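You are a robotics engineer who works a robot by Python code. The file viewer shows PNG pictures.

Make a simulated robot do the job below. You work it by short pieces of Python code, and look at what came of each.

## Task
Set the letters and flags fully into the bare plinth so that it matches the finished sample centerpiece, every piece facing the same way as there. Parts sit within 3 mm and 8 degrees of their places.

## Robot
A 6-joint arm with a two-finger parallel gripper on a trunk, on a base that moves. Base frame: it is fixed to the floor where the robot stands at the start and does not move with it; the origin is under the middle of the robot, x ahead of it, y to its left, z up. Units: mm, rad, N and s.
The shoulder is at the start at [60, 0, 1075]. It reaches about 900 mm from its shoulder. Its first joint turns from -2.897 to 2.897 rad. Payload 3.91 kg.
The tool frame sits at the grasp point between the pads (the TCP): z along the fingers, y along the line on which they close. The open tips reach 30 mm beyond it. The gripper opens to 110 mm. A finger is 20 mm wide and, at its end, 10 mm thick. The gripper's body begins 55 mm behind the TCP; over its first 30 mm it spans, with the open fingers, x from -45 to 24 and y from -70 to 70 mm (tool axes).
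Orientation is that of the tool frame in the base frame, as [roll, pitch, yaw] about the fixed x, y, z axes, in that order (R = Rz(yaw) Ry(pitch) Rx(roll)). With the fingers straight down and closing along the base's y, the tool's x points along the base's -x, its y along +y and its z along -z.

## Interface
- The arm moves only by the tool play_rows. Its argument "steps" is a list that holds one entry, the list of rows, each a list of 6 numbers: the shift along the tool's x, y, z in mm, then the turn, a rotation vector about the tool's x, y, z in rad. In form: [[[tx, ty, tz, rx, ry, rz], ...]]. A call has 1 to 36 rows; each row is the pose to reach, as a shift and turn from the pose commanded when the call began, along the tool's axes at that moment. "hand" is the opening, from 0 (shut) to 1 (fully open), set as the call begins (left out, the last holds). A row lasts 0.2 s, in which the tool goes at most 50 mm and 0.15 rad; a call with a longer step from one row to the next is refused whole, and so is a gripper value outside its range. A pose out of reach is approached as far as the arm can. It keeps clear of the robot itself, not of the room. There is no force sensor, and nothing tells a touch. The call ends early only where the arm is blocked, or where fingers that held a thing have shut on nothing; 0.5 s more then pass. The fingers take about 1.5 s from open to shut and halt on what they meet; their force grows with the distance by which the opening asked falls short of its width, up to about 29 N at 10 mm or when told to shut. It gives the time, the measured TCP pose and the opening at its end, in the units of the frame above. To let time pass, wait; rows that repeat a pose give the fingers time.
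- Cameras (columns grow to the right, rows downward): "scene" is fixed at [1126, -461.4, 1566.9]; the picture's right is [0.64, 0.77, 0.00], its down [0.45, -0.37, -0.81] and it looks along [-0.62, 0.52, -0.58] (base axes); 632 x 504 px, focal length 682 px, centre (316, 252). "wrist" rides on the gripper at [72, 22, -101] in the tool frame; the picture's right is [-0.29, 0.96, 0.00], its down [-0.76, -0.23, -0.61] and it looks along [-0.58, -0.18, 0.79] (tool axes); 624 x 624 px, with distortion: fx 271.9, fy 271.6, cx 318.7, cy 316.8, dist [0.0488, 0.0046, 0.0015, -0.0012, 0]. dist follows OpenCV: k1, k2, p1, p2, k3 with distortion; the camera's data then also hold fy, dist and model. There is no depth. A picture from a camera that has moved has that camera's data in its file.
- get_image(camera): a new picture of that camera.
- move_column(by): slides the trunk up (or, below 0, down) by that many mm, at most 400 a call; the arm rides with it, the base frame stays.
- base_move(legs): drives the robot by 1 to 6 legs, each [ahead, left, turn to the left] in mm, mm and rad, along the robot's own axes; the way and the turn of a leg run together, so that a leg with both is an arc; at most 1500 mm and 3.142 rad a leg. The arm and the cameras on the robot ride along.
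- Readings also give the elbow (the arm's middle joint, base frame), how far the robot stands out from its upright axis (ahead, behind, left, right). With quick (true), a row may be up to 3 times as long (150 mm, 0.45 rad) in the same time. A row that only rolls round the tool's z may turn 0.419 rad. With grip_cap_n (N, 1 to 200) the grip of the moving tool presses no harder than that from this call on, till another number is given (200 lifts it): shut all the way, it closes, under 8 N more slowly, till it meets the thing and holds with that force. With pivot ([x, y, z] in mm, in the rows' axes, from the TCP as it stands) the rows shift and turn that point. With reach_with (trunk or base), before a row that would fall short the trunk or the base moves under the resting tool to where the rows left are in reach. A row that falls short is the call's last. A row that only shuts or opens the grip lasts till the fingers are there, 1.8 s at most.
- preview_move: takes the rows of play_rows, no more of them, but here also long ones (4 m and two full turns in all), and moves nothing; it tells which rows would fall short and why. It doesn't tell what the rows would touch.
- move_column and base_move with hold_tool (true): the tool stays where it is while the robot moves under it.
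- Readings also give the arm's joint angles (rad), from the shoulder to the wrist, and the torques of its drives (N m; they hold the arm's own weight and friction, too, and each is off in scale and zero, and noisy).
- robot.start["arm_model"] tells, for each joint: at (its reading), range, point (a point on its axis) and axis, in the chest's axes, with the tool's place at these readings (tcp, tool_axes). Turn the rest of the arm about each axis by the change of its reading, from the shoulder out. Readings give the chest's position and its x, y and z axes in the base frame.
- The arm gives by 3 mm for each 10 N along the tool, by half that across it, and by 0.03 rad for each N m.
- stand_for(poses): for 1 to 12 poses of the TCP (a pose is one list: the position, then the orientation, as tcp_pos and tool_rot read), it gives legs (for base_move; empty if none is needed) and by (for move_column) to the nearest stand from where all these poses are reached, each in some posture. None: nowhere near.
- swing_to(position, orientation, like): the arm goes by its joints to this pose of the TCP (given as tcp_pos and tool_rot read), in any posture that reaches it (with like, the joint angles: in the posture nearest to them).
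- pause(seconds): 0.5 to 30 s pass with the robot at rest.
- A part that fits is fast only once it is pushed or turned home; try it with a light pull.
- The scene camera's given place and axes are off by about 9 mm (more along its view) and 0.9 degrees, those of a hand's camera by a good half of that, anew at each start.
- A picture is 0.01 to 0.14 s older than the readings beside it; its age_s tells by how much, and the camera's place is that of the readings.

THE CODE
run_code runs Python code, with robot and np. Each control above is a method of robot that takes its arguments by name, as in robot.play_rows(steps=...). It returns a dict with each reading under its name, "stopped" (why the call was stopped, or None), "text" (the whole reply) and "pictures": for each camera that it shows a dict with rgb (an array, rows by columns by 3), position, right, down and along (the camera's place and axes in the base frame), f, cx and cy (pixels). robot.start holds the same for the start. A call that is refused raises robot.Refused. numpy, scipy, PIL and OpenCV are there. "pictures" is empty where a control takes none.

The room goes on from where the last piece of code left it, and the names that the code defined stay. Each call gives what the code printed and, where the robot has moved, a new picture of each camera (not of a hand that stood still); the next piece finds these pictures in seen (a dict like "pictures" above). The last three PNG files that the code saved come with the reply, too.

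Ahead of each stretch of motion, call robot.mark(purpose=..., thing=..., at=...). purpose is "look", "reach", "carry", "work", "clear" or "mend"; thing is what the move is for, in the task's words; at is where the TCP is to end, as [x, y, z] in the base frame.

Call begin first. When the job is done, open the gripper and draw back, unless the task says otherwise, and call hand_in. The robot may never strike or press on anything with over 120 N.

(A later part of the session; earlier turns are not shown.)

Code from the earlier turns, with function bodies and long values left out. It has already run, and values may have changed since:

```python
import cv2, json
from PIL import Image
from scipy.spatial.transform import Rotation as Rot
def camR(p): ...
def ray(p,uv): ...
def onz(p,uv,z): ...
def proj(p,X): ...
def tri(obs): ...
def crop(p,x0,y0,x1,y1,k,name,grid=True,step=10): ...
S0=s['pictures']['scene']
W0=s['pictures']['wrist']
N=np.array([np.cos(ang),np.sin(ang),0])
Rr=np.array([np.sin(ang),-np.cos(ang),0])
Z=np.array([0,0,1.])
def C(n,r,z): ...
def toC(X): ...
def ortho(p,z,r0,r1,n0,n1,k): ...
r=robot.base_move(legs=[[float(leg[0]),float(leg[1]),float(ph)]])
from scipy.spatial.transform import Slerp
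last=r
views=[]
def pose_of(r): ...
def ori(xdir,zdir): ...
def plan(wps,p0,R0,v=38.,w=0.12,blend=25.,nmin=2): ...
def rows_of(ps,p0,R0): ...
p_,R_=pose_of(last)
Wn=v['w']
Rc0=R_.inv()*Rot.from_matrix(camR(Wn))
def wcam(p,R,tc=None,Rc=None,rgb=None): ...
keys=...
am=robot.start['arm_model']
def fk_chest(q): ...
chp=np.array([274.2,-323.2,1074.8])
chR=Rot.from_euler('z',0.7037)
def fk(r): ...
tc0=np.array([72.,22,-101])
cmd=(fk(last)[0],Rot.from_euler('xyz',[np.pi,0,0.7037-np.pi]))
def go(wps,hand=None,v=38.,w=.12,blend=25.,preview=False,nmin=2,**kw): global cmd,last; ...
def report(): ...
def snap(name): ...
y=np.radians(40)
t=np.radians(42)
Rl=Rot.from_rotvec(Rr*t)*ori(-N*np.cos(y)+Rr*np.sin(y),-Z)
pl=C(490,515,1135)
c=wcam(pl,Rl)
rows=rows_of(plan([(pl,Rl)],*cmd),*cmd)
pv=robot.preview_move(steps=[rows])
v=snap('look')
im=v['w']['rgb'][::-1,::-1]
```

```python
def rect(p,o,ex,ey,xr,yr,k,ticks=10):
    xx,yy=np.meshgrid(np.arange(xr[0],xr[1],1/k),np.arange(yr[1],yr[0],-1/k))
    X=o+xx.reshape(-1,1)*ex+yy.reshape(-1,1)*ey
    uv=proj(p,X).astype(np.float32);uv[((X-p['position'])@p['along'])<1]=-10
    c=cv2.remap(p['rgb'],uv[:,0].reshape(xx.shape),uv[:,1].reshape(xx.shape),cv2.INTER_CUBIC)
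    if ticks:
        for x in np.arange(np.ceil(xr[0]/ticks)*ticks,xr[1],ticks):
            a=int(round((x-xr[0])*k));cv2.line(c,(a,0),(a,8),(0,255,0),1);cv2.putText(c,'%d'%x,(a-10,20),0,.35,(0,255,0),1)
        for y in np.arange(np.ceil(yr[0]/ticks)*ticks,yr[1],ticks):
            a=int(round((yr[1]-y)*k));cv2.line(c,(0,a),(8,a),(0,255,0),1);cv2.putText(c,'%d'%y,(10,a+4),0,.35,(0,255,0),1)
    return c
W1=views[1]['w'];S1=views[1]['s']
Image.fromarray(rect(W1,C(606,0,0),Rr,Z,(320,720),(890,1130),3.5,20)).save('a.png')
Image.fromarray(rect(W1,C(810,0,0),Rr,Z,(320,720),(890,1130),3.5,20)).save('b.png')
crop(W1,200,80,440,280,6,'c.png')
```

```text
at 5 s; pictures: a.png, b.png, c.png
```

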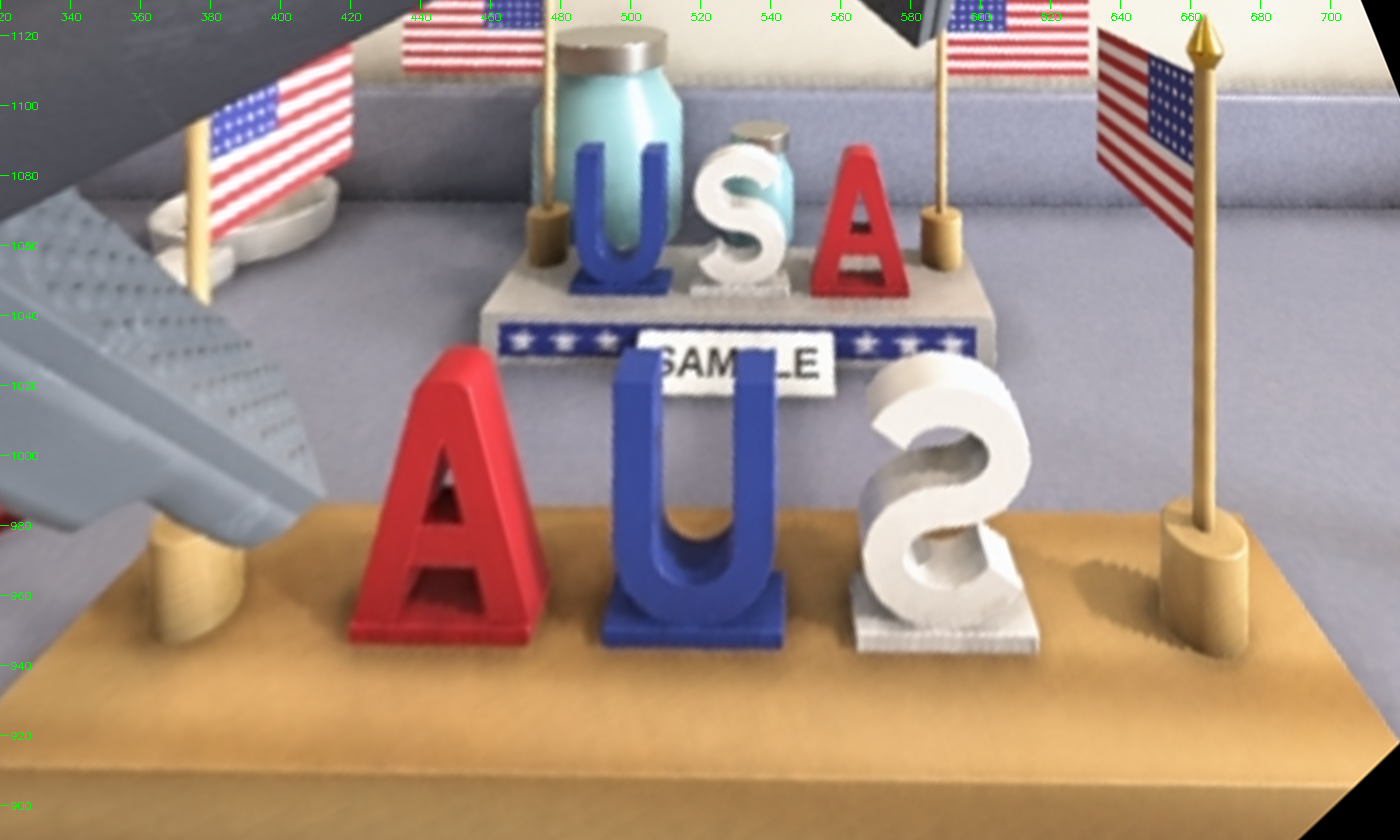

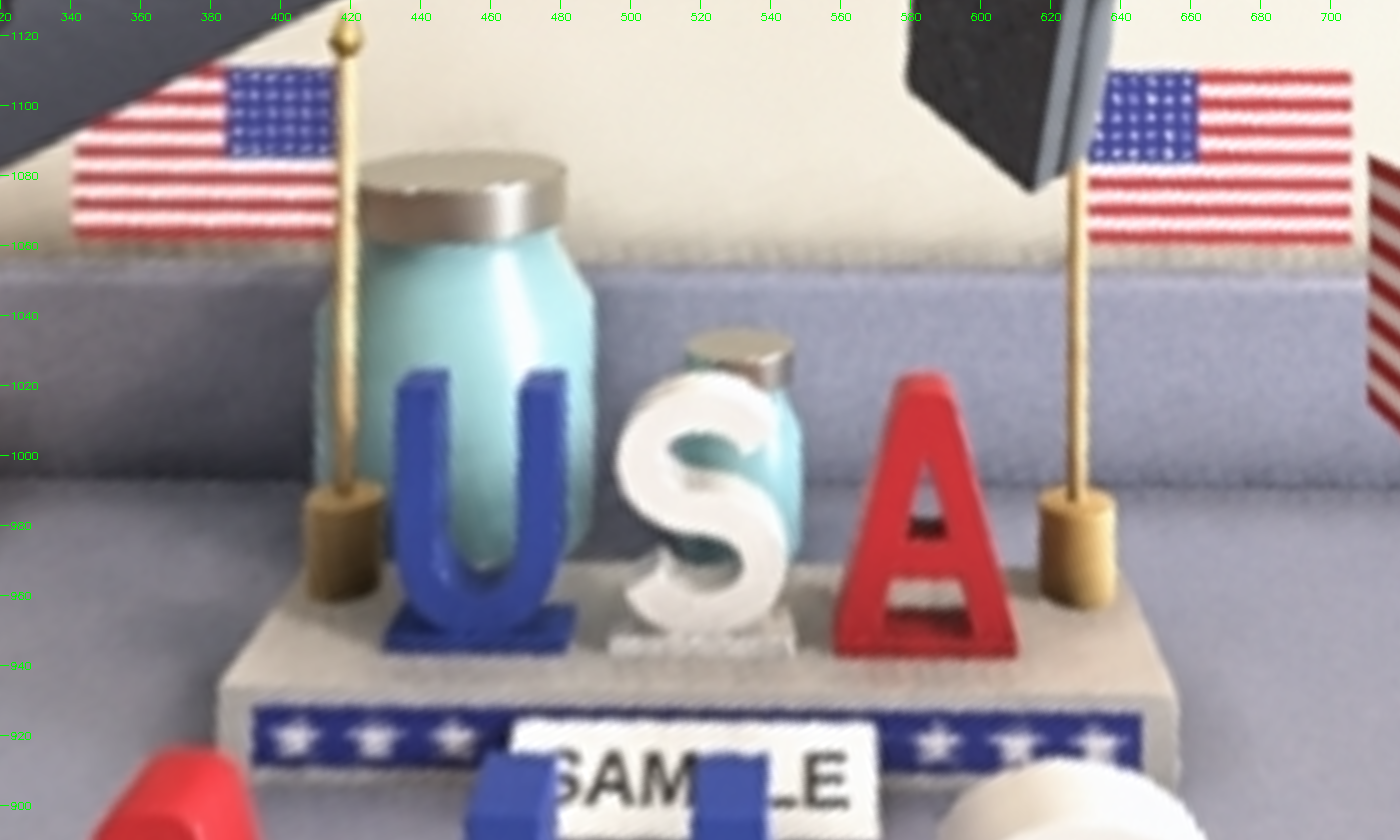

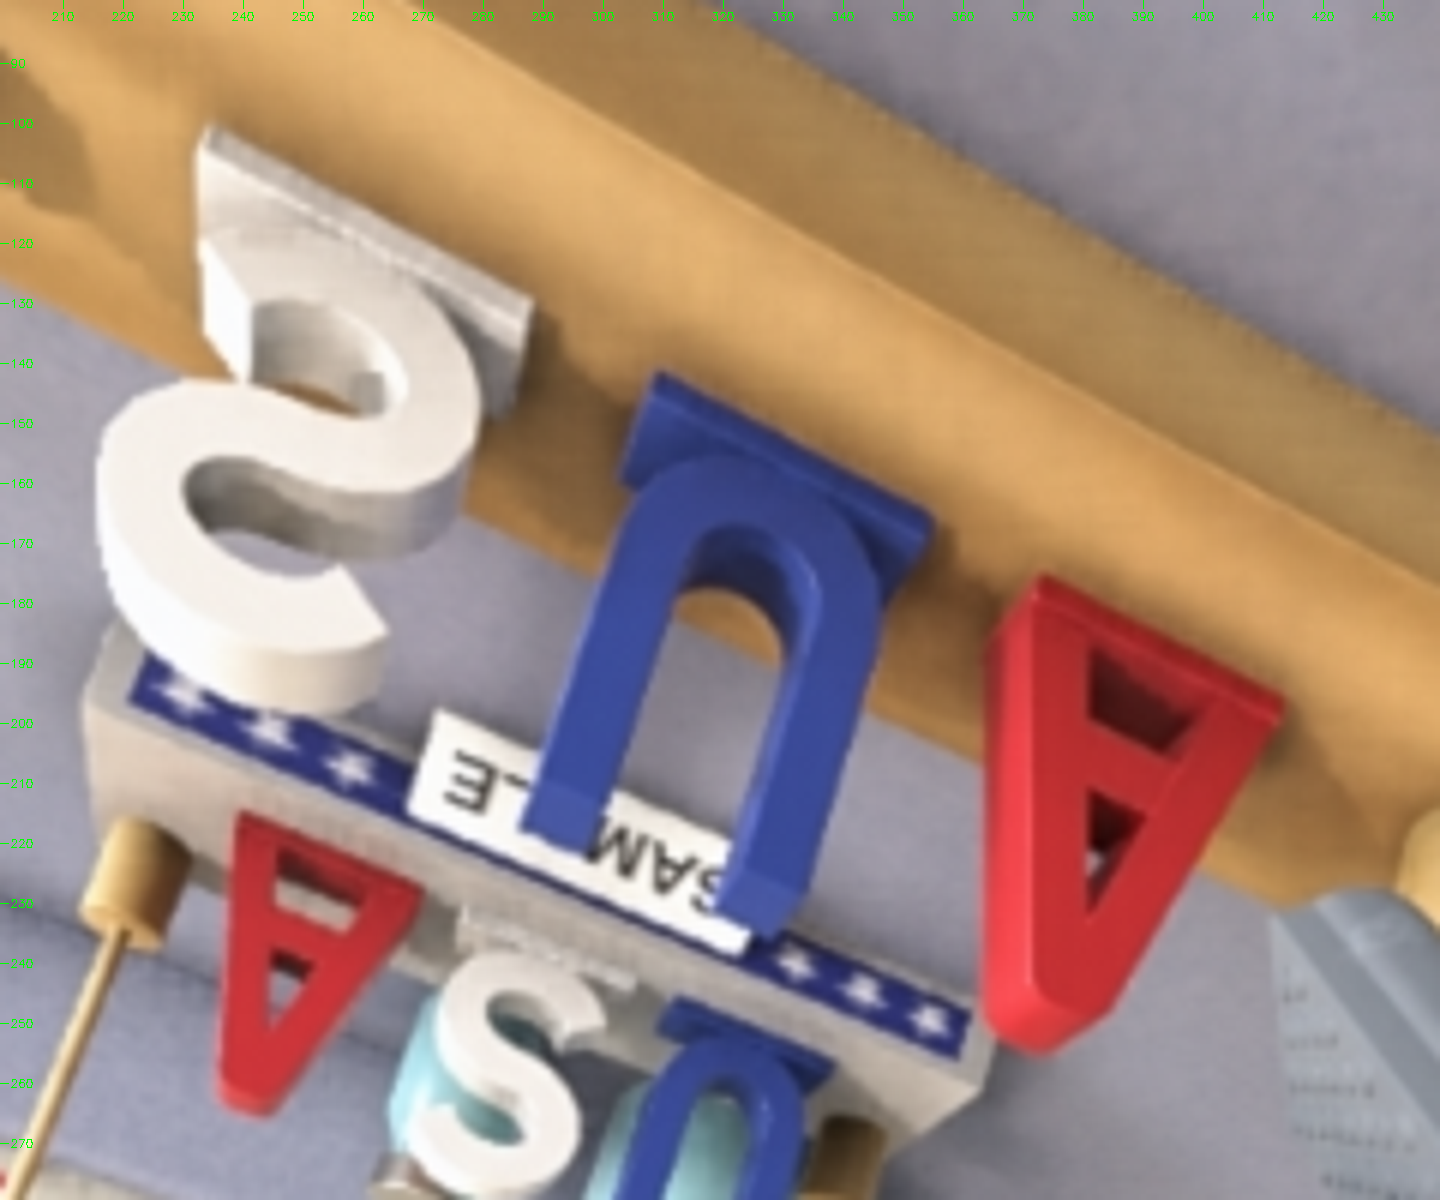

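```python
def overlay(p,segs,box,k,name,col=(0,255,0),pts=None,step=10):
    x0,y0,x1,y1=box
    crop(p,x0,y0,x1,y1,k,name,step=step);c=np.array(Image.open(name))
    for a,b in segs:
        X=np.linspace(a,b,12);uv=(proj(p,X)-[x0,y0]+.5)*k-.5
        if np.abs(uv).max()<1e5: cv2.polylines(c,[(uv*16).round().astype(np.int32)],False,col,1,cv2.LINE_AA,4)
    if pts is not None:
        for uv in pts:
            q=(np.array(uv)-[x0,y0]+.5)*k-.5;cv2.circle(c,(int(round(q[0])),int(round(q[1]))),2,(255,0,255),-1)
    Image.fromarray(c).save(name)
def boxsegs(o,R,xr,yr,zr):
    import itertools
    V={i:o+R.apply([xr[i[0]],yr[i[1]],zr[i[2]]]) for i in itertools.product((0,1),repeat=3)}
    return [(V[a],V[b]) for a in V for b in V if a<b and sum(x!=y for x,y in zip(a,b))==1]
def fing(p,R,w): return boxsegs(p,R,(-10,10),(w/2,w/2+10),(-30,30))+boxsegs(p,R,(-10,10),(-w/2-10,-w/2),(-30,30))
I=Rot.identity();O=np.zeros(3)
cw=wcam(O,I,rgb=views[0]['w']['rgb'])
overlay(cw,fing(O,I,110.1),(100,270,250,410),7,'a.png')
overlay(cw,fing(O,I,110.1),(395,210,555,350),7,'b.png')
overlay(views[0]['s'],fing(*views[0]['cmd'],110.1),(20,200,170,360),7,'c.png')
```

```text
at 5 s; pictures: a.png, b.png, c.png
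```

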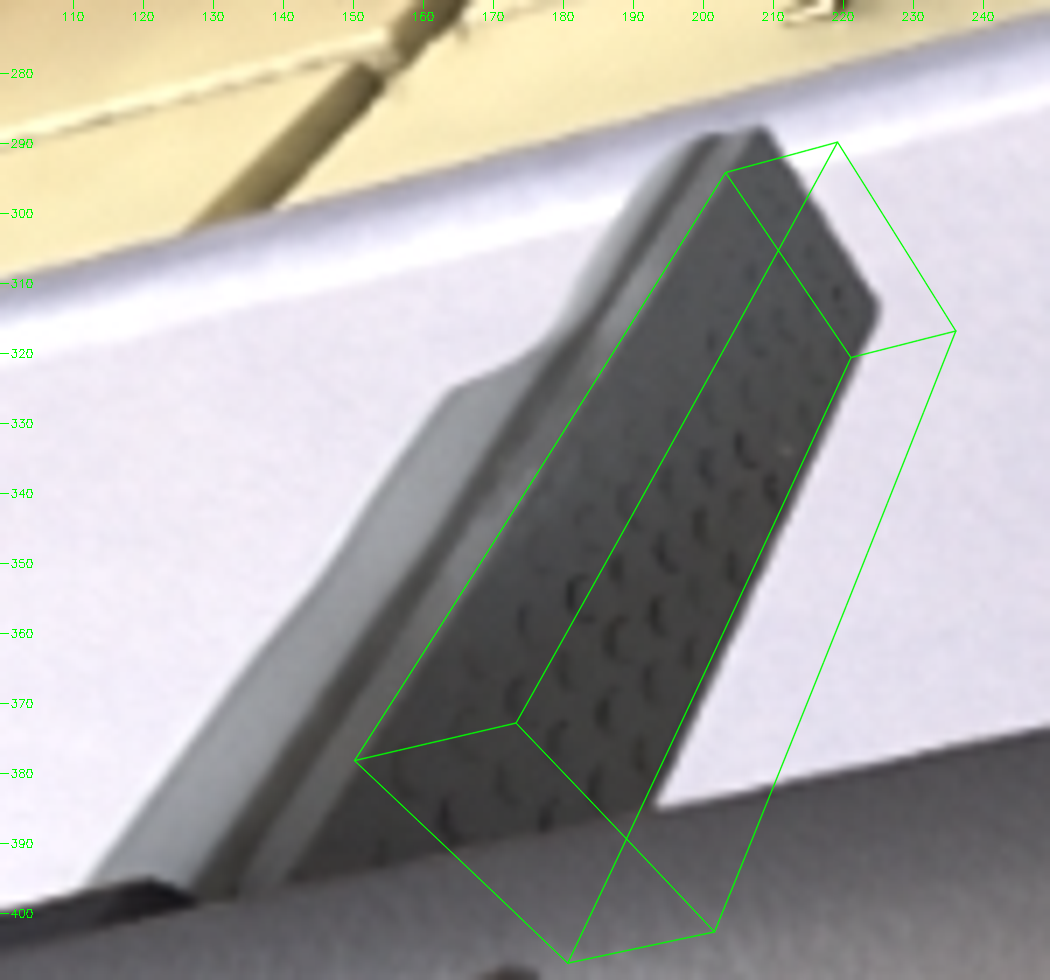

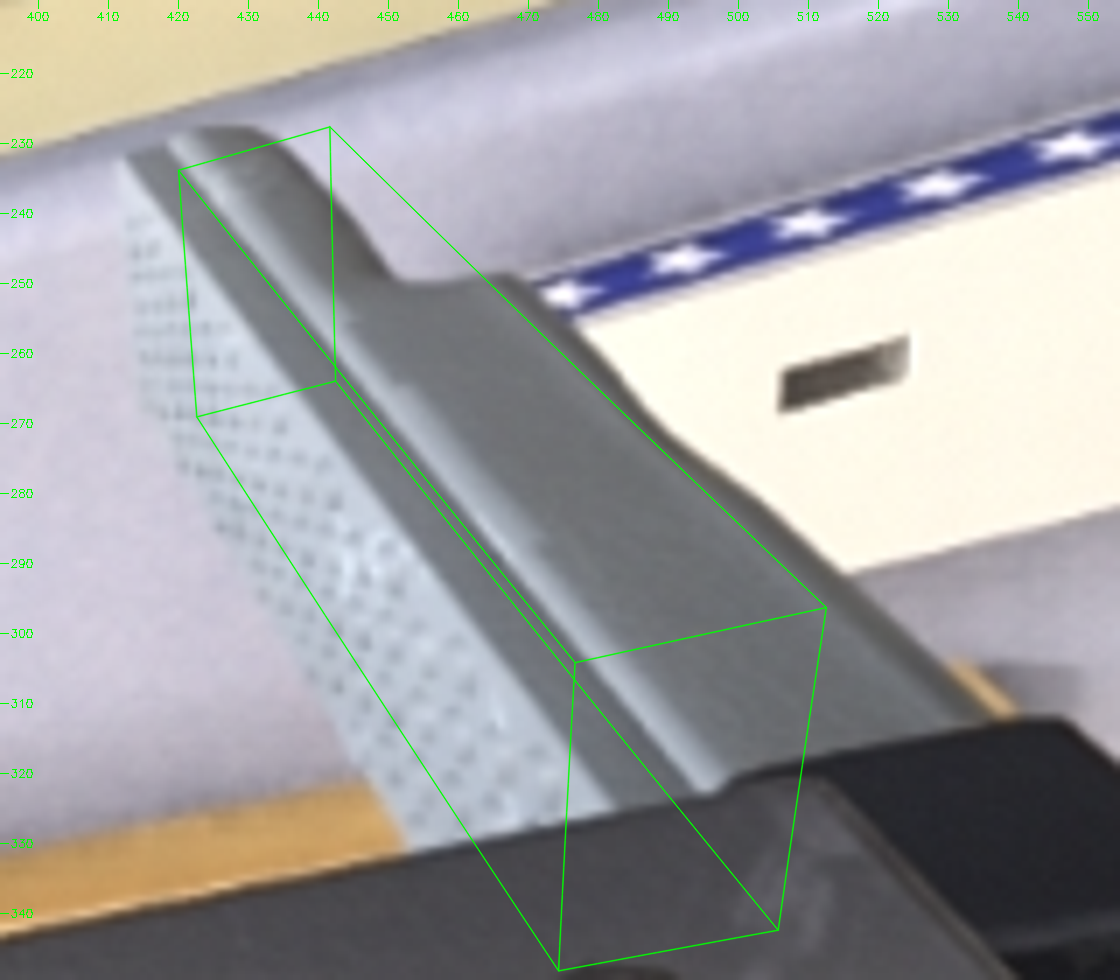

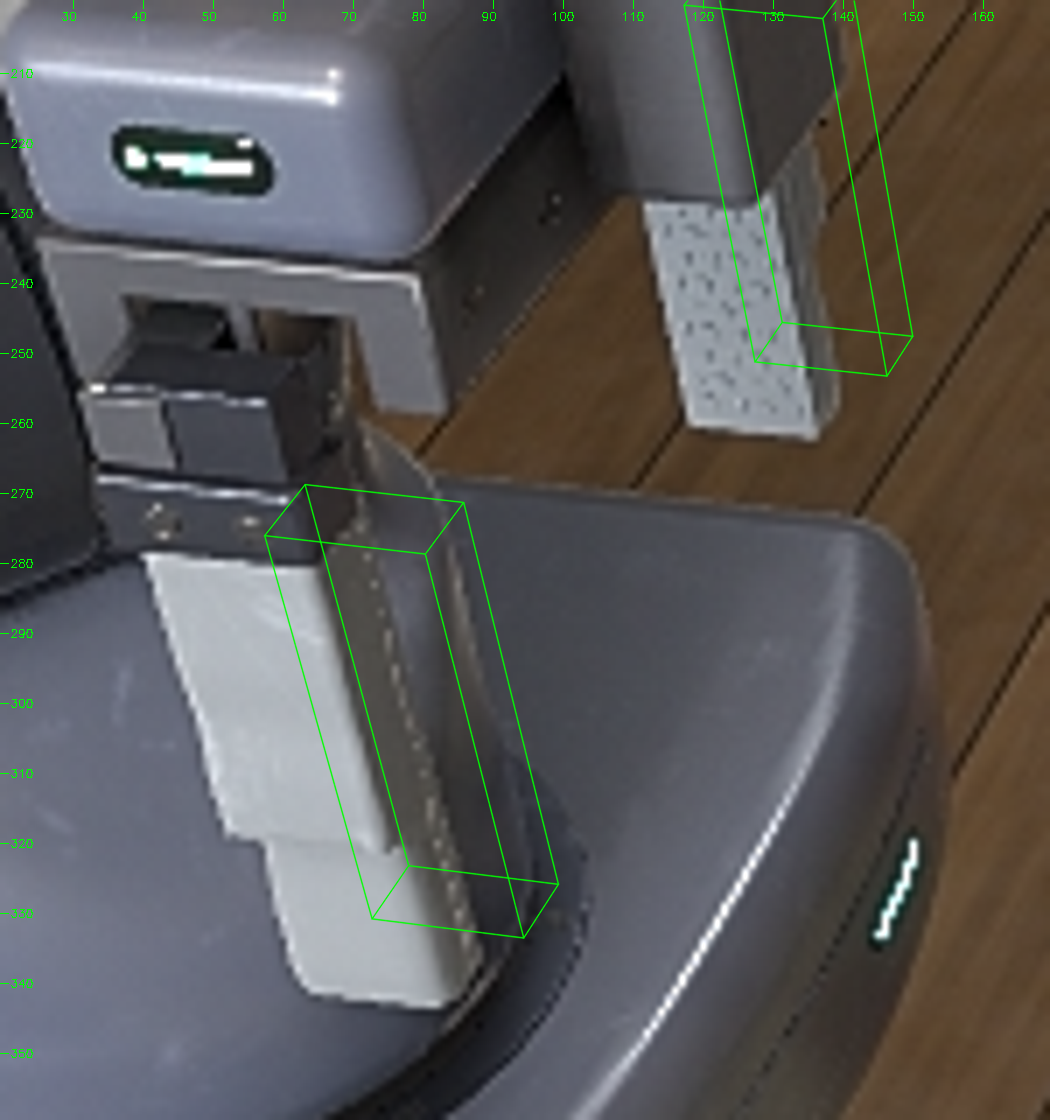

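```python
crop(views[0]['w'],490,200,624,300,9,'a.png')
crop(W1,440,0,624,240,6,'b.png')
crop(S1,330,260,400,330,10,'c.png')
```

```text
at 5 s; pictures: a.png, b.png, c.png
```

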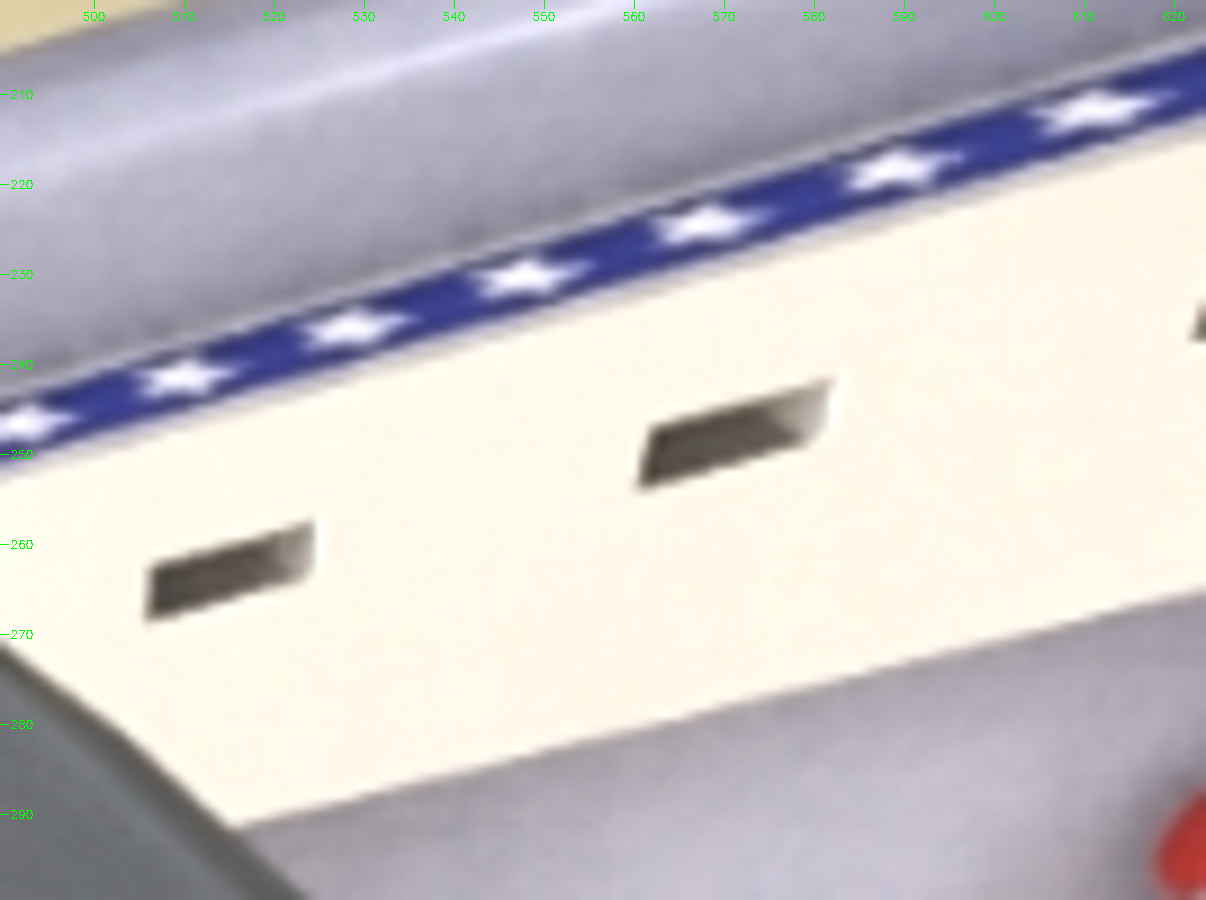

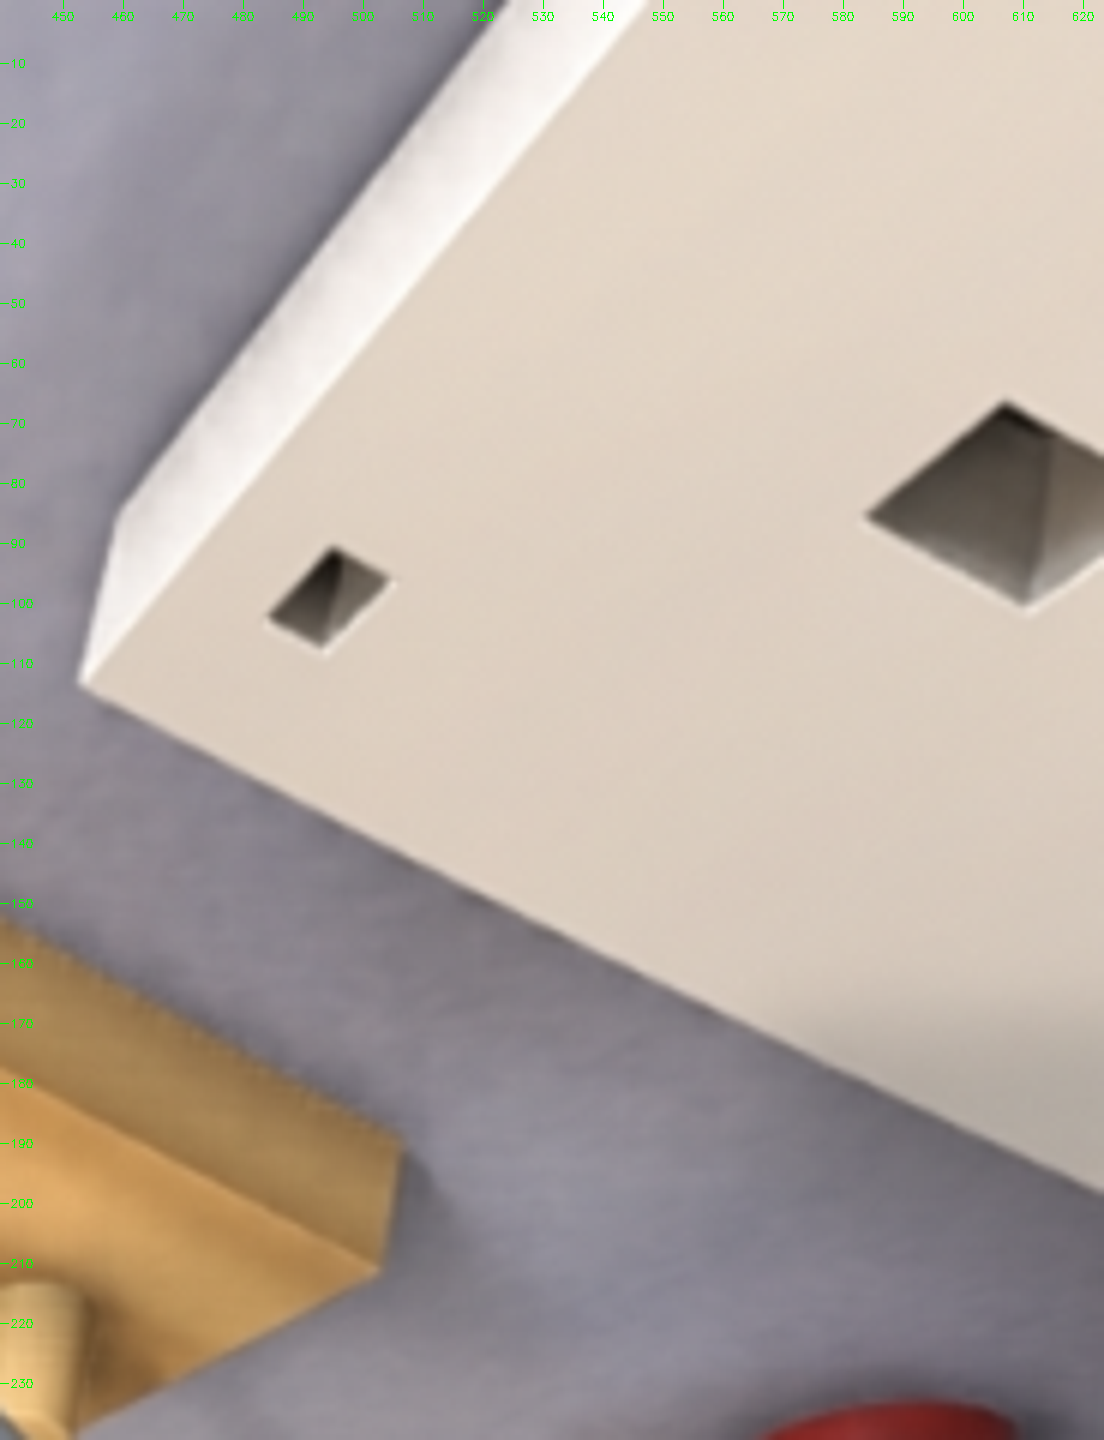

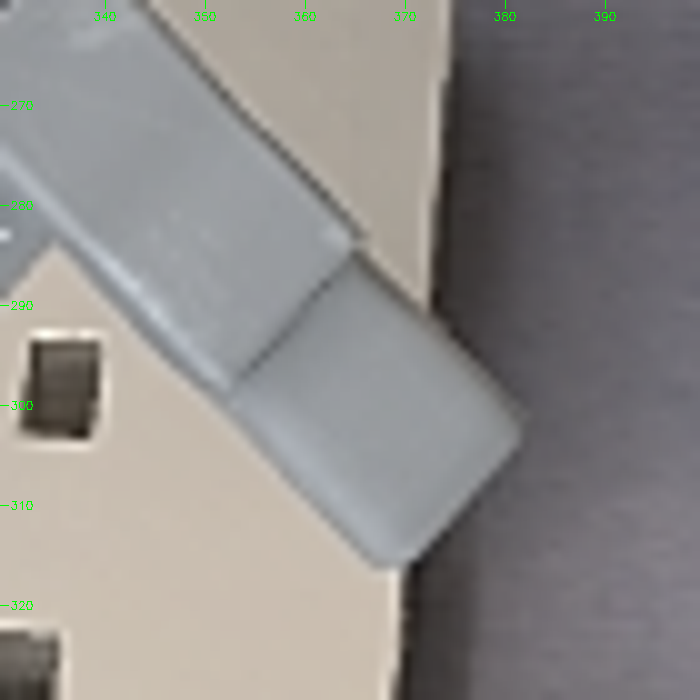

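```python
from scipy.optimize import least_squares
PRI=dict(wt=([0,0,0],4),wr=([0,0,0],.5),st=([0,0,0],9),sr=([0,0,0],.9),
 P=([467,321,934],30),Pyaw=([3],5),Pdim=([265,78,28],10),slot=([65,-7,22,11],5),hole=([115,21,9],5),
 K=([610,518,940],30),Kyaw=([0],5),Kdim=([360,90,34],30),Kp=([72,144],5),
 foot=([52,22,6],3),Lt=([16],3),Lh=([78],8),Uw=([47,21],3),
 dU=([0,0],.7),dA=([0,0],.7),dS=([0,0],.7),Fh=([185],15),dF0=([0,0],2),dF1=([0,0],2),
 fin=([10,30],.4))
VP={}  # view name -> (p,R) nominal
def addview(name,p,R,st=.7,sr=.12):
    VP[name]=(p,R);PRI['vt'+name]=([0,0,0],st);PRI['vr'+name]=([0,0,0],sr)
addview('st',np.array([285.5,-194.3,1196.3]),Rot.from_euler('xyz',[np.pi,0,np.pi]),1.2,.15)
addview('0',*fk(views[0]['r']));addview('1',*fk(views[1]['r']))
def rv(d): return Rot.from_rotvec(np.radians(d))
def fproj(c,X):
    q=(np.atleast_2d(X)-c['position'])@camR(c);x=q[:,0]/q[:,2];y=q[:,1]/q[:,2]
    if 'dist' in c:
        k1,k2,p1,p2,_=c['dist'];r2=x*x+y*y;g=1+k1*r2+k2*r2*r2
        x,y=x*g+2*p1*x*y+p2*(r2+2*x*x),y*g+p1*(r2+2*y*y)+2*p2*x*y
    return np.c_[x*c['f']+c['cx'],y*c.get('fy',c['f'])+c['cy']]
class M:
    def __init__(s,d): s.__dict__.update(d);s.d=d;s._c={};s._t={}
    def tool(s,n):
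        if n not in s._t:
            p,R=VP[n];s._t[n]=(p+s.d['vt'+n],rv(s.d['vr'+n])*R)
        return s._t[n]
    def wc(s,p,R,rgb=None): return wcam(p,R,tc0+s.wt,rv(s.wr)*Rc0,rgb)
    def cam(s,n):
        if n not in s._c:
            if n=='S':
                Mx=rv(s.sr).as_matrix()@camR(S0);c=dict(S0);c.update(position=S0['position']+s.st,right=Mx[:,0],down=Mx[:,1],along=Mx[:,2])
            elif n=='T': c=s.wc(O,I)
            else: c=s.wc(*s.tool(n))
            s._c[n]=c
        return s._c[n]
    def ax(s,yaw):
        y=np.radians(yaw);return np.array([Rr*np.cos(y)+N*np.sin(y),N*np.cos(y)-Rr*np.sin(y),Z])
    def pl(s,a,b,c=0): return C(*s.P)+np.array([a,b,c])@s.ax(s.Pyaw[0])
    def rk(s,a,b,c=0): return C(*s.K)+np.array([a,b,c])@s.ax(s.Kyaw[0])
    def pc(s,i,j,k=0): return s.pl(i*s.Pdim[0]/2,j*s.Pdim[1]/2,-k*s.Pdim[2])
    def kc(s,i,j,k=0): return s.rk(i*s.Kdim[0]/2,j*s.Kdim[1]/2,-k*s.Kdim[2])
    def sl(s,n,i=0,j=0): return s.pl(n*s.slot[0]+i*s.slot[2]/2,s.slot[1]+j*s.slot[3]/2)
    def ho(s,n,i=0,j=0): return s.pl(n*s.hole[0]+i*s.hole[2]/2,s.hole[1]+j*s.hole[2]/2)
    def le(s,L,a,b,c): d=s.d['d'+L];return s.rk({'A':-1,'U':0,'S':1}[L]*s.Kp[0]+d[0]+a,d[1]+b,c)
    def ft(s,L,i,j,k): return s.le(L,i*s.foot[0]/2,j*s.foot[1]/2,k*s.foot[2])
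    def tl(s,n,x): p,R=s.tool(n);return p+R.apply(x)
OBS=[];EXTRA={}
def pt(c,f,uv,sg=.6): OBS.append(('p',c,f,np.array(uv,float),sg))
def ln(c,f,uvs,sg=.6): OBS.append(('l',c,f,np.atleast_2d(np.array(uvs,float)),sg))
_und={}
def normpts(c,uv):
    key=uv.tobytes()
    if key not in _und:
        if 'dist' in c:
            K=np.array([[c['f'],0,c['cx']],[0,c['fy'],c['cy']],[0,0,1]])
            xy=cv2.undistortPointsIter(uv.reshape(-1,1,2),K,np.array(c['dist']),None,None,(3,50,1e-9))[:,0]
        else: xy=(uv-[c['cx'],c['cy']])/c['f']
        _und[key]=np.c_[xy,np.ones(len(xy))]
    return _und[key]
def lres(c,a,b,uv):
    Rm=camR(c);l=np.cross((a-c['position'])@Rm,(b-c['position'])@Rm)
    return normpts(c,uv)@l/np.hypot(l[0],l[1])*c['f']
def ores(m,o):
    t,c,f,uv,sg=o;c=m.cam(c)
    return (fproj(c,f(m))[0]-uv) if t=='p' else lres(c,*f(m),uv)
EST={}
def solve(show=True,thr=2.2):
    global m,EST,SD
    ks=list(PRI);sz=[len(PRI[k][0]) for k in ks];ix=np.r_[0,np.cumsum(sz)]
    mu=np.concatenate([PRI[k][0] for k in ks]).astype(float);sg=np.concatenate([np.ones(n)*PRI[k][1] for k,n in zip(ks,sz)])
    un=lambda x:{k:x[ix[i]:ix[i+1]] for i,k in enumerate(ks)}
    def res(x):
        m=M(un(x));return np.concatenate([(x-mu)/sg]+[ores(m,o)/o[4] for o in OBS]+[np.atleast_1d(f(m)) for f in EXTRA.values()])
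    x0=np.concatenate([EST.get(k,PRI[k][0]) for k in ks]).astype(float)
    r=least_squares(res,x0,loss='soft_l1',f_scale=2.,x_scale='jac',max_nfev=25,ftol=1e-5)
    EST=un(r.x);m=M(EST);SD=un(np.sqrt(np.diag(np.linalg.inv(r.jac.T@r.jac))))
    print('cost',round(r.cost,1),'n',len(r.fun)-len(x0))
    if show:
        for k in ks:
            if show is True or k in show: print(k,EST[k],'+-',SD[k])
    for i,o in enumerate(OBS):
        e=ores(m,o)
        if np.abs(e).max()/o[4]>thr: print('  big',i,o[0],o[1],o[3].reshape(-1)[:2],e[:6])
EXTRA['table']=lambda m:(m.P[2]-m.Pdim[2]-m.K[2]+m.Kdim[2])/.1
# fingers in wrist picture
for sx,sy,tip,e in [(1,-1,(208.7,287.3),(140,395.5)),(-1,-1,(225.7,314),(193,385)),(1,1,(412,232),(482.5,325)),(-1,1,(414.5,267),(453.3,331))]:
    pt('T',lambda m,sx=sx,sy=sy:np.array([sx*m.fin[0],sy*55,m.fin[1]]),tip,.8)
    ln('T',lambda m,sx=sx,sy=sy:(np.array([sx*m.fin[0],sy*55,30]),np.array([sx*m.fin[0],sy*55,-30])),e,.8)
pt('S',lambda m:m.tl('0',[m.fin[0],55,m.fin[1]]),(117.8,260.3));pt('S',lambda m:m.tl('0',[-m.fin[0],55,m.fin[1]]),(136.5,262.3));pt('S',lambda m:m.tl('0',[-m.fin[0],-55,m.fin[1]]),(88.7,337),1.2)
pt('S',lambda m:m.tl('1',[-m.fin[0],-55,m.fin[1]]),(382.3,301.8),1.2)
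# plinth
for c,a,uv in [('S',(-1,-1),(326.8,244.7)),('S',(-1,1),(375.5,248)),('S',(1,1),(365.5,366)),('S',(1,-1),(305,361)),('S',(1,-1,1),(305,376.3)),('S',(1,1,1),(364.3,381.5)),
  ('st',(-1,-1),(605.5,223.5)),('1',(1,1),(452.7,113.7)),('1',(1,1,1),(459,85))]: pt(c,lambda m,a=a:m.pc(*a),uv)
for c,a,uv in [('S',(-1,),(339.6,271)),('S',(0,),(335.7,298.2)),('S',(1,),(331,328)),('st',(-1,),(562,275.5)),
  ('0',(1,1,-1),(506.2,262.3)),('0',(1,1,1),(505.6,268.7)),('0',(1,-1,-1),(524.7,257.2)),('0',(0,1,-1),(561.8,247)),('0',(0,1,1),(560.2,254)),('0',(0,-1,-1),(582.3,241.4)),
  ('1',(1,1,-1),(607,66)),('1',(1,1,1),(583.3,85.3)),('1',(1,-1,1),(610.3,100.7))]: pt(c,lambda m,a=a:m.sl(*a),uv)
for c,a,uv in [('S',(-1,),(362.5,253.5)),('S',(1,),(351.2,355.8)),('st',(-1,),(616.2,257)),('1',(1,1,-1),(495,90.3)),('1',(1,1,1),(483.7,102.2)),('1',(1,-1,1),(493,107.7)),('1',(1,-1,-1),(504.5,96))]: pt(c,lambda m,a=a:m.ho(*a),uv)
ln('0',lambda m:(m.pc(-1,1),m.pc(1,1)),[(517,291.2),(623,265.2)]);ln('1',lambda m:(m.pc(-1,1),m.pc(1,1)),[(623.5,198.3)]);ln('1',lambda m:(m.pc(1,-1),m.pc(1,1)),[(547.3,-.3)])
# rack
for c,a,uv in [('S',(-1,-1),(412.5,312.7)),('S',(-1,1),(476.5,319.2)),('1',(-1,-1),(503,211.3)),('1',(-1,-1,1),(506.7,190))]: pt(c,lambda m,a=a:m.kc(*a),uv,.8)
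pt('0',lambda m:m.kc(1,-1,1),(317,348),1.5)
ln('S',lambda m:(m.kc(-1,1),m.kc(1,1)),[(481.5,503)]);ln('S',lambda m:(m.kc(-1,-1),m.kc(1,-1)),[(400,447)]);ln('1',lambda m:(m.kc(-1,-1),m.kc(1,-1)),[(440,177.7),(266,80)])
for c,a,uv in [('1',('S',1,-1,0),(234.5,100)),('1',('S',-1,-1,0),(288.3,129.7)),('1',('U',1,-1,0),(309,141.2)),('1',('U',-1,-1,0),(355.3,166.2)),('1',('A',1,-1,0),(372.7,175.3)),('1',('A',-1,-1,0),(413.5,196.7)),
   ('S',('U',1,-1,0),(430.8,434.3)),('S',('U',-1,-1,1),(432.5,397.3)),('S',('A',1,-1,0),(433,387.2)),('S',('A',-1,-1,1),(434.7,354.7)),('S',('S',1,-1,0),(428.5,489.5))]: pt(c,lambda m,a=a:m.ft(*a),uv,.8)
for c,i,w,j,uv in [('S',-1,0,-1,(440.8,356.5)),('S',-1,0,1,(456.2,357.8)),('S',1,0,-1,(440.5,386)),('S',1,0,1,(456,387.5)),('S',1,1,-1,(440.5,378.3)),('S',-1,1,-1,(440.7,363.3)),
   ('1',1,0,1,(286,217.5)),('1',1,1,1,(297.3,222)),('1',-1,1,1,(318.3,231.5)),('1',-1,0,1,(328.5,236)),('1',-1,0,-1,(334.2,228.7))]:
    pt(c,lambda m,i=i,w=w,j=j:m.le('U',i*m.Uw[w]/2,j*m.Lt[0]/2,m.Lh[0]),uv,.8)
pt('S',lambda m:m.rk(-m.Kp[1]+m.dF0[0],m.dF0[1],m.Fh[0]),(460.2,217.8),1);pt('S',lambda m:m.rk(m.Kp[1]+m.dF1[0],m.dF1[1],m.Fh[0]),(459.5,411.5),1)
pt('1',lambda m:m.rk(m.Kp[1]+m.dF1[0],m.dF1[1],m.Fh[0]),proj(W1,C(606,664.3,1126))[0],1)
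import time;t0=time.time();solve();print(time.time()-t0)
```

```text
Traceback (most recent call last):
  File "code13", line 13, in <module>
    addview('0',*fk(views[0]['r']));addview('1',*fk(views[1]['r']))
                                                 ~~^^^^^^^^^^^^^^^
  File "code8", line 13, in fk
    p,R=fk_chest(r['joint angles']);dz=75.0-r['trunk travel left (down, up)'][1]
                 ~^^^^^^^^^^^^^^^^
KeyError: 'joint angles'
at 5 s; pictures: none, as the robot has not moved
```

```python
views[1]['r']=last
addview('1',*fk(last))
IM={'st':W0['rgb'],'0':views[0]['w']['rgb'],'1':W1['rgb']};SIM={'st':S0['rgb'],'0':views[0]['s']['rgb'],'1':S1['rgb']}
def snap(name):
    v=dict(name=name,r=last,cmd=cmd)
    for c,k in(('wrist','w'),('scene','s')):
        ps=[robot.get_image(camera=c)['pictures'][c] for _ in range(2)]
        v[k]=dict(ps[0]);v[k]['rgb']=np.mean([p['rgb'] for p in ps],0).round().astype(np.uint8)
    n=str(len(views));print('view',n,name,' cam-cmd',toC(v['w']['position']-cmd[1].apply(tc0)-cmd[0]))
    IM[n]=v['w']['rgb'];SIM[n]=v['s']['rgb'];views.append(v);return v
def rv(d): return Rot.from_rotvec(np.radians(d))
def fproj(c,X):
    q=(np.atleast_2d(X)-c['position'])@camR(c);x=q[:,0]/q[:,2];y=q[:,1]/q[:,2]
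    if 'dist' in c:
        k1,k2,p1,p2,_=c['dist'];r2=x*x+y*y;g=1+k1*r2+k2*r2*r2
        x,y=x*g+2*p1*x*y+p2*(r2+2*x*x),y*g+p1*(r2+2*y*y)+2*p2*x*y
    return np.c_[x*c['f']+c['cx'],y*c.get('fy',c['f'])+c['cy']]
class M:
    def __init__(s,d): s.__dict__.update(d);s.d=d;s._c={};s._t={}
    def tool(s,n):
        if n not in s._t:
            p,R=VP[n] if n in VP else fk(views[int(n)]['r']);s._t[n]=(p+s.d.get('vt'+n,O),rv(s.d.get('vr'+n,O))*R)
        return s._t[n]
    def wc(s,p,R,rgb=None): return wcam(p,R,tc0+s.wt,rv(s.wr)*Rc0,rgb)
    def cam(s,n):
        if n not in s._c:
            if n=='S':
                Mx=rv(s.sr).as_matrix()@camR(S0);c=dict(S0);c.update(position=S0['position']+s.st,right=Mx[:,0],down=Mx[:,1],along=Mx[:,2])
            elif n=='T': c=s.wc(O,I)
            else: c=s.wc(*s.tool(n),IM[n])
            s._c[n]=c
        return s._c[n]
    def sc(s,n): return dict(s.cam('S'),rgb=SIM[n])
    def ax(s,yaw):
        y=np.radians(yaw);return np.array([Rr*np.cos(y)+N*np.sin(y),N*np.cos(y)-Rr*np.sin(y),Z])
    def pl(s,a,b,c=0): return C(*s.P)+np.array([a,b,c])@s.ax(s.Pyaw[0])
    def rk(s,a,b,c=0): return C(*s.K)+np.array([a,b,c])@s.ax(s.Kyaw[0])
    def pc(s,i,j,k=0): return s.pl(i*s.Pdim[0]/2,j*s.Pdim[1]/2,-k*s.Pdim[2])
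    def kc(s,i,j,k=0): return s.rk(i*s.Kdim[0]/2,j*s.Kdim[1]/2,-k*s.Kdim[2])
    def sl(s,n,i=0,j=0): return s.pl(n*s.slot[0]+i*s.slot[2]/2,s.slot[1]+j*s.slot[3]/2)
    def ho(s,n,i=0,j=0): return s.pl(n*s.hole[0]+i*s.hole[2]/2,s.hole[1]+j*s.hole[2]/2)
    def le(s,L,a,b,c): d=s.d['d'+L];return s.rk({'A':-1,'U':0,'S':1}[L]*s.Kp[0]+d[0]+a,d[1]+b,c)
    def ft(s,L,i,j,k): return s.le(L,i*s.foot[0]/2,j*s.foot[1]/2,k*s.foot[2])
    def tl(s,n,x): p,R=s.tool(n);return p+R.apply(x)
OBS=[];EXTRA={}
def pt(c,f,uv,sg=.6): OBS.append(('p',c,f,np.array(uv,float),sg))
def ln(c,f,uvs,sg=.6): OBS.append(('l',c,f,np.atleast_2d(np.array(uvs,float)),sg))
_und={}
def normpts(c,uv):
    key=uv.tobytes()
    if key not in _und:
        if 'dist' in c:
            K=np.array([[c['f'],0,c['cx']],[0,c['fy'],c['cy']],[0,0,1]])
            xy=cv2.undistortPointsIter(uv.reshape(-1,1,2),K,np.array(c['dist']),None,None,(3,50,1e-9))[:,0]
        else: xy=(uv-[c['cx'],c['cy']])/c['f']
        _und[key]=np.c_[xy,np.ones(len(xy))]
    return _und[key]
def lres(c,a,b,uv):
    Rm=camR(c);l=np.cross((a-c['position'])@Rm,(b-c['position'])@Rm)
    return normpts(c,uv)@l/np.hypot(l[0],l[1])*c['f']
def ores(m,o):
    t,c,f,uv,sg=o;c=m.cam(c)
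    return (fproj(c,f(m))[0]-uv) if t=='p' else lres(c,*f(m),uv)
EST={}
def solve(show=True,thr=2.2):
    global m,EST,SD
    ks=list(PRI);sz=[len(PRI[k][0]) for k in ks];ix=np.r_[0,np.cumsum(sz)]
    mu=np.concatenate([PRI[k][0] for k in ks]).astype(float);sg=np.concatenate([np.ones(n)*PRI[k][1] for k,n in zip(ks,sz)])
    un=lambda x:{k:x[ix[i]:ix[i+1]] for i,k in enumerate(ks)}
    def res(x):
        m=M(un(x));return np.concatenate([(x-mu)/sg]+[ores(m,o)/o[4] for o in OBS]+[np.atleast_1d(f(m)) for f in EXTRA.values()])
    x0=np.concatenate([EST.get(k,PRI[k][0]) for k in ks]).astype(float)
    r=least_squares(res,x0,loss='soft_l1',f_scale=2.,x_scale='jac',max_nfev=25,ftol=1e-5)
    EST=un(r.x);m=M(EST);SD=un(np.sqrt(np.diag(np.linalg.inv(r.jac.T@r.jac))))
    print('cost',round(r.cost,1),'n',len(r.fun)-len(x0))
    if show:
        for k in ks:
            if show is True or k in show: print(k,EST[k],'+-',SD[k])
    for i,o in enumerate(OBS):
        e=ores(m,o)
        if np.abs(e).max()/o[4]>thr: print('  big',i,o[0],o[1],o[3].reshape(-1)[:2],e[:6])
EXTRA['table']=lambda m:(m.P[2]-m.Pdim[2]-m.K[2]+m.Kdim[2])/.1
for sx,sy,tip,e in [(1,-1,(208.7,287.3),(140,395.5)),(-1,-1,(225.7,314),(193,385)),(1,1,(412,232),(482.5,325)),(-1,1,(414.5,267),(453.3,331))]:
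    pt('T',lambda m,sx=sx,sy=sy:np.array([sx*m.fin[0],sy*55,m.fin[1]]),tip,.8)
    ln('T',lambda m,sx=sx,sy=sy:(np.array([sx*m.fin[0],sy*55,30]),np.array([sx*m.fin[0],sy*55,-30])),e,.8)
pt('S',lambda m:m.tl('0',[m.fin[0],55,m.fin[1]]),(117.8,260.3));pt('S',lambda m:m.tl('0',[-m.fin[0],55,m.fin[1]]),(136.5,262.3));pt('S',lambda m:m.tl('0',[-m.fin[0],-55,m.fin[1]]),(88.7,337),1.2)
pt('S',lambda m:m.tl('1',[-m.fin[0],-55,m.fin[1]]),(382.3,301.8),1.2)
n_f=len(OBS)
for c,a,uv in [('S',(-1,-1),(326.8,244.7)),('S',(-1,1),(375.5,248)),('S',(1,1),(365.5,366)),('S',(1,-1),(305,361)),('S',(1,-1,1),(305,376.3)),('S',(1,1,1),(364.3,381.5)),
  ('st',(-1,-1),(605.5,223.5)),('1',(1,1),(452.7,113.7)),('1',(1,1,1),(459,85))]: pt(c,lambda m,a=a:m.pc(*a),uv)
for c,a,uv in [('S',(-1,),(339.6,271)),('S',(0,),(335.7,298.2)),('S',(1,),(331,328)),('st',(-1,),(562,275.5)),
  ('0',(1,1,-1),(506.2,262.3)),('0',(1,1,1),(505.6,268.7)),('0',(1,-1,-1),(524.7,257.2)),('0',(0,1,-1),(561.8,247)),('0',(0,1,1),(560.2,254)),('0',(0,-1,-1),(582.3,241.4)),
  ('1',(1,1,-1),(607,66)),('1',(1,1,1),(583.3,85.3)),('1',(1,-1,1),(610.3,100.7))]: pt(c,lambda m,a=a:m.sl(*a),uv)
for c,a,uv in [('S',(-1,),(362.5,253.5)),('S',(1,),(351.2,355.8)),('st',(-1,),(616.2,257)),('1',(1,1,-1),(495,90.3)),('1',(1,1,1),(483.7,102.2)),('1',(1,-1,1),(493,107.7)),('1',(1,-1,-1),(504.5,96))]: pt(c,lambda m,a=a:m.ho(*a),uv)
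ln('0',lambda m:(m.pc(-1,1),m.pc(1,1)),[(517,291.2),(623,265.2)]);ln('1',lambda m:(m.pc(-1,1),m.pc(1,1)),[(623.5,198.3)]);ln('1',lambda m:(m.pc(1,-1),m.pc(1,1)),[(547.3,-.3)])
n_p=len(OBS)
for c,a,uv in [('S',(-1,-1),(412.5,312.7)),('S',(-1,1),(476.5,319.2)),('1',(-1,-1),(503,211.3)),('1',(-1,-1,1),(506.7,190))]: pt(c,lambda m,a=a:m.kc(*a),uv,.8)
pt('0',lambda m:m.kc(1,-1,1),(317,348),1.5)
ln('S',lambda m:(m.kc(-1,1),m.kc(1,1)),[(481.5,503)]);ln('S',lambda m:(m.kc(-1,-1),m.kc(1,-1)),[(400,447)]);ln('1',lambda m:(m.kc(-1,-1),m.kc(1,-1)),[(440,177.7),(275,80)],1.)
for c,a,uv in [('1',('S',1,-1,0),(234.5,100)),('1',('S',-1,-1,0),(288.3,129.7)),('1',('U',1,-1,0),(309,141.2)),('1',('U',-1,-1,0),(355.3,166.2)),('1',('A',1,-1,0),(372.7,175.3)),('1',('A',-1,-1,0),(413.5,196.7)),
   ('S',('U',1,-1,0),(430.8,434.3)),('S',('U',-1,-1,1),(432.5,397.3)),('S',('A',1,-1,0),(433,387.2)),('S',('A',-1,-1,1),(434.7,354.7)),('S',('S',1,-1,0),(428.5,489.5))]: pt(c,lambda m,a=a:m.ft(*a),uv,.8)
for c,i,w,j,uv in [('S',-1,0,-1,(440.8,356.5)),('S',-1,0,1,(456.2,357.8)),('S',1,0,-1,(440.5,386)),('S',1,0,1,(456,387.5)),('S',1,1,-1,(440.5,378.3)),('S',-1,1,-1,(440.7,363.3)),
   ('1',1,0,1,(286,217.5)),('1',1,1,1,(297.3,222)),('1',-1,1,1,(318.3,231.5)),('1',-1,0,1,(328.5,236)),('1',-1,0,-1,(334.2,228.7))]:
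    pt(c,lambda m,i=i,w=w,j=j:m.le('U',i*m.Uw[w]/2,j*m.Lt[0]/2,m.Lh[0]),uv,.8)
pt('S',lambda m:m.rk(-m.Kp[1]+m.dF0[0],m.dF0[1],m.Fh[0]),(460.2,217.8),1);pt('S',lambda m:m.rk(m.Kp[1]+m.dF1[0],m.dF1[1],m.Fh[0]),(459.5,411.5),1)
pt('1',lambda m:m.rk(m.Kp[1]+m.dF1[0],m.dF1[1],m.Fh[0]),proj(W1,C(606,664.3,1126))[0],1)
import time;t0=time.time();solve();print(time.time()-t0)
```

```text
cost 24.1 n 147
wt [-3.5   3.01  0.45] +- [0.4  0.35 0.71]
wr [-0.28  0.14 -0.53] +- [0.12 0.19 0.14]
st [-4.81  3.99  4.24] +- [3.2  2.12 2.89]
sr [ 0.39 -0.1  -0.62] +- [0.15 0.18 0.19]
P [478.22 307.86 938.35] +- [1.18 1.29 1.55]
Pyaw [2.72] +- [0.2]
Pdim [267.83  78.91  27.42] +- [1.31 0.65 0.6 ]
slot [ 65.89 -12.06  22.57  10.85] +- [0.45 0.34 0.4  0.25]
hole [116.52  19.84   8.63] +- [0.61 0.36 0.27]
K [621.53 509.21 938.35] +- [1.58 1.   1.53]
Kyaw [-0.4] +- [0.23]
Kdim [376.59  90.49  27.41] +- [2.35 0.88 0.78]
Kp [ 74.69 153.52] +- [0.71 1.88]
foot [52.92 20.3   5.2 ] +- [0.65 1.01 1.13]
Lt [16.96] +- [0.68]
Lh [77.04] +- [0.7]
Uw [47.28 23.52] +- [0.79 0.95]
dU [-0.13 -0.18] +- [0.48 0.4 ]
dA [0.06 0.01] +- [0.64 0.53]
dS [0.11 0.1 ] +- [0.65 0.53]
Fh [184.32] +- [1.32]
dF0 [-1.27 -0.76] +- [1.86 1.16]
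dF1 [-0.11 -0.37] +- [1.74 0.99]
fin [ 9.79 29.92] +- [0.15 0.39]
vtst [ 1.   -0.22  0.14] +- [1.23 1.1  1.1 ]
vrst [-0.01 -0.08 -0.08] +- [0.13 0.15 0.14]
vt0 [0.   0.21 0.08] +- [0.62 0.64 0.64]
vr0 [0.03 0.   0.01] +- [0.1  0.11 0.1 ]
vt1 [-0.3  -0.18 -0.16] +- [0.65 0.65 0.65]
vr1 [-0.01  0.15  0.02] +- [0.11 0.14 0.11]
  big 51 l 1 [440.  177.7] [0.17 2.85]
3.90434193611145
at 5 s; pictures: none, as the robot has not moved
```

```python
ka=m.ax(m.Kyaw[0]);RA=ori(ka[0],-Z)
g=m.le('U',17.5,0,55)
robot.mark(purpose="reach",thing="letter U",at=g.round().tolist())
go([(g+95*Z-12*N,RA),(g+66*Z,RA)],hand=0.42,blend=40)
v=snap('preU')
def Usegs(m):
    o=m.le('U',0,0,0);R=Rot.from_matrix(m.ax(m.Kyaw[0]).T)
    return boxsegs(o,R,(m.Uw[1]/2,m.Uw[0]/2),(-m.Lt[0]/2,m.Lt[0]/2),(30,m.Lh[0]))+boxsegs(o,R,(-m.Uw[1]/2,-m.Uw[0]/2),(-m.Lt[0]/2,m.Lt[0]/2),(30,m.Lh[0]))
def rsegs(m):
    R=Rot.from_matrix(m.ax(m.Kyaw[0]).T);f=m.foot
    return sum([boxsegs(m.le(L,0,0,0),R,(-f[0]/2,f[0]/2),(-f[1]/2,f[1]/2),(0,f[2])) for L in 'AUS'],[])+quad(lambda i,j:m.kc(i,j))
CQ=[(-1,-1),(1,-1),(1,1),(-1,1)]
def quad(f): return [(f(*CQ[i]),f(*CQ[(i+1)%4])) for i in range(4)]
def psegs(m): return quad(m.pc)+sum([quad(lambda i,j:m.sl(n,i,j)) for n in(-1,0,1)],[])+sum([quad(lambda i,j:m.ho(n,i,j)) for n in(-1,1)],[])
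overlay(m.cam('2'),Usegs(m)+rsegs(m)+psegs(m),(150,0,624,420),3,'a.png',step=20)
```

```text
rows 13
stopped None t 9.0 cmd(n,r,z) [ 621.23  526.58 1059.35] width 46.1 trunk [-515.0, 75.0]
  read-cmd [-2.12 -0.24  0.95] [-0.06 -0.09  0.01]  fk-cmd [-1.97 -0.5   1.47] [ 0.02 -0.02  0.01]
  q [0.183, 0.803, 0.0, 0.929, 0.0, 1.41, -1.745] tq [0.28, -19.22, -0.11, -7.22, -0.09, 0.04, -0.05]
view 2 preU  cam-cmd [-0.95 -0.83  0.05]
at 9 s; pictures: scene, wrist, a.png
```

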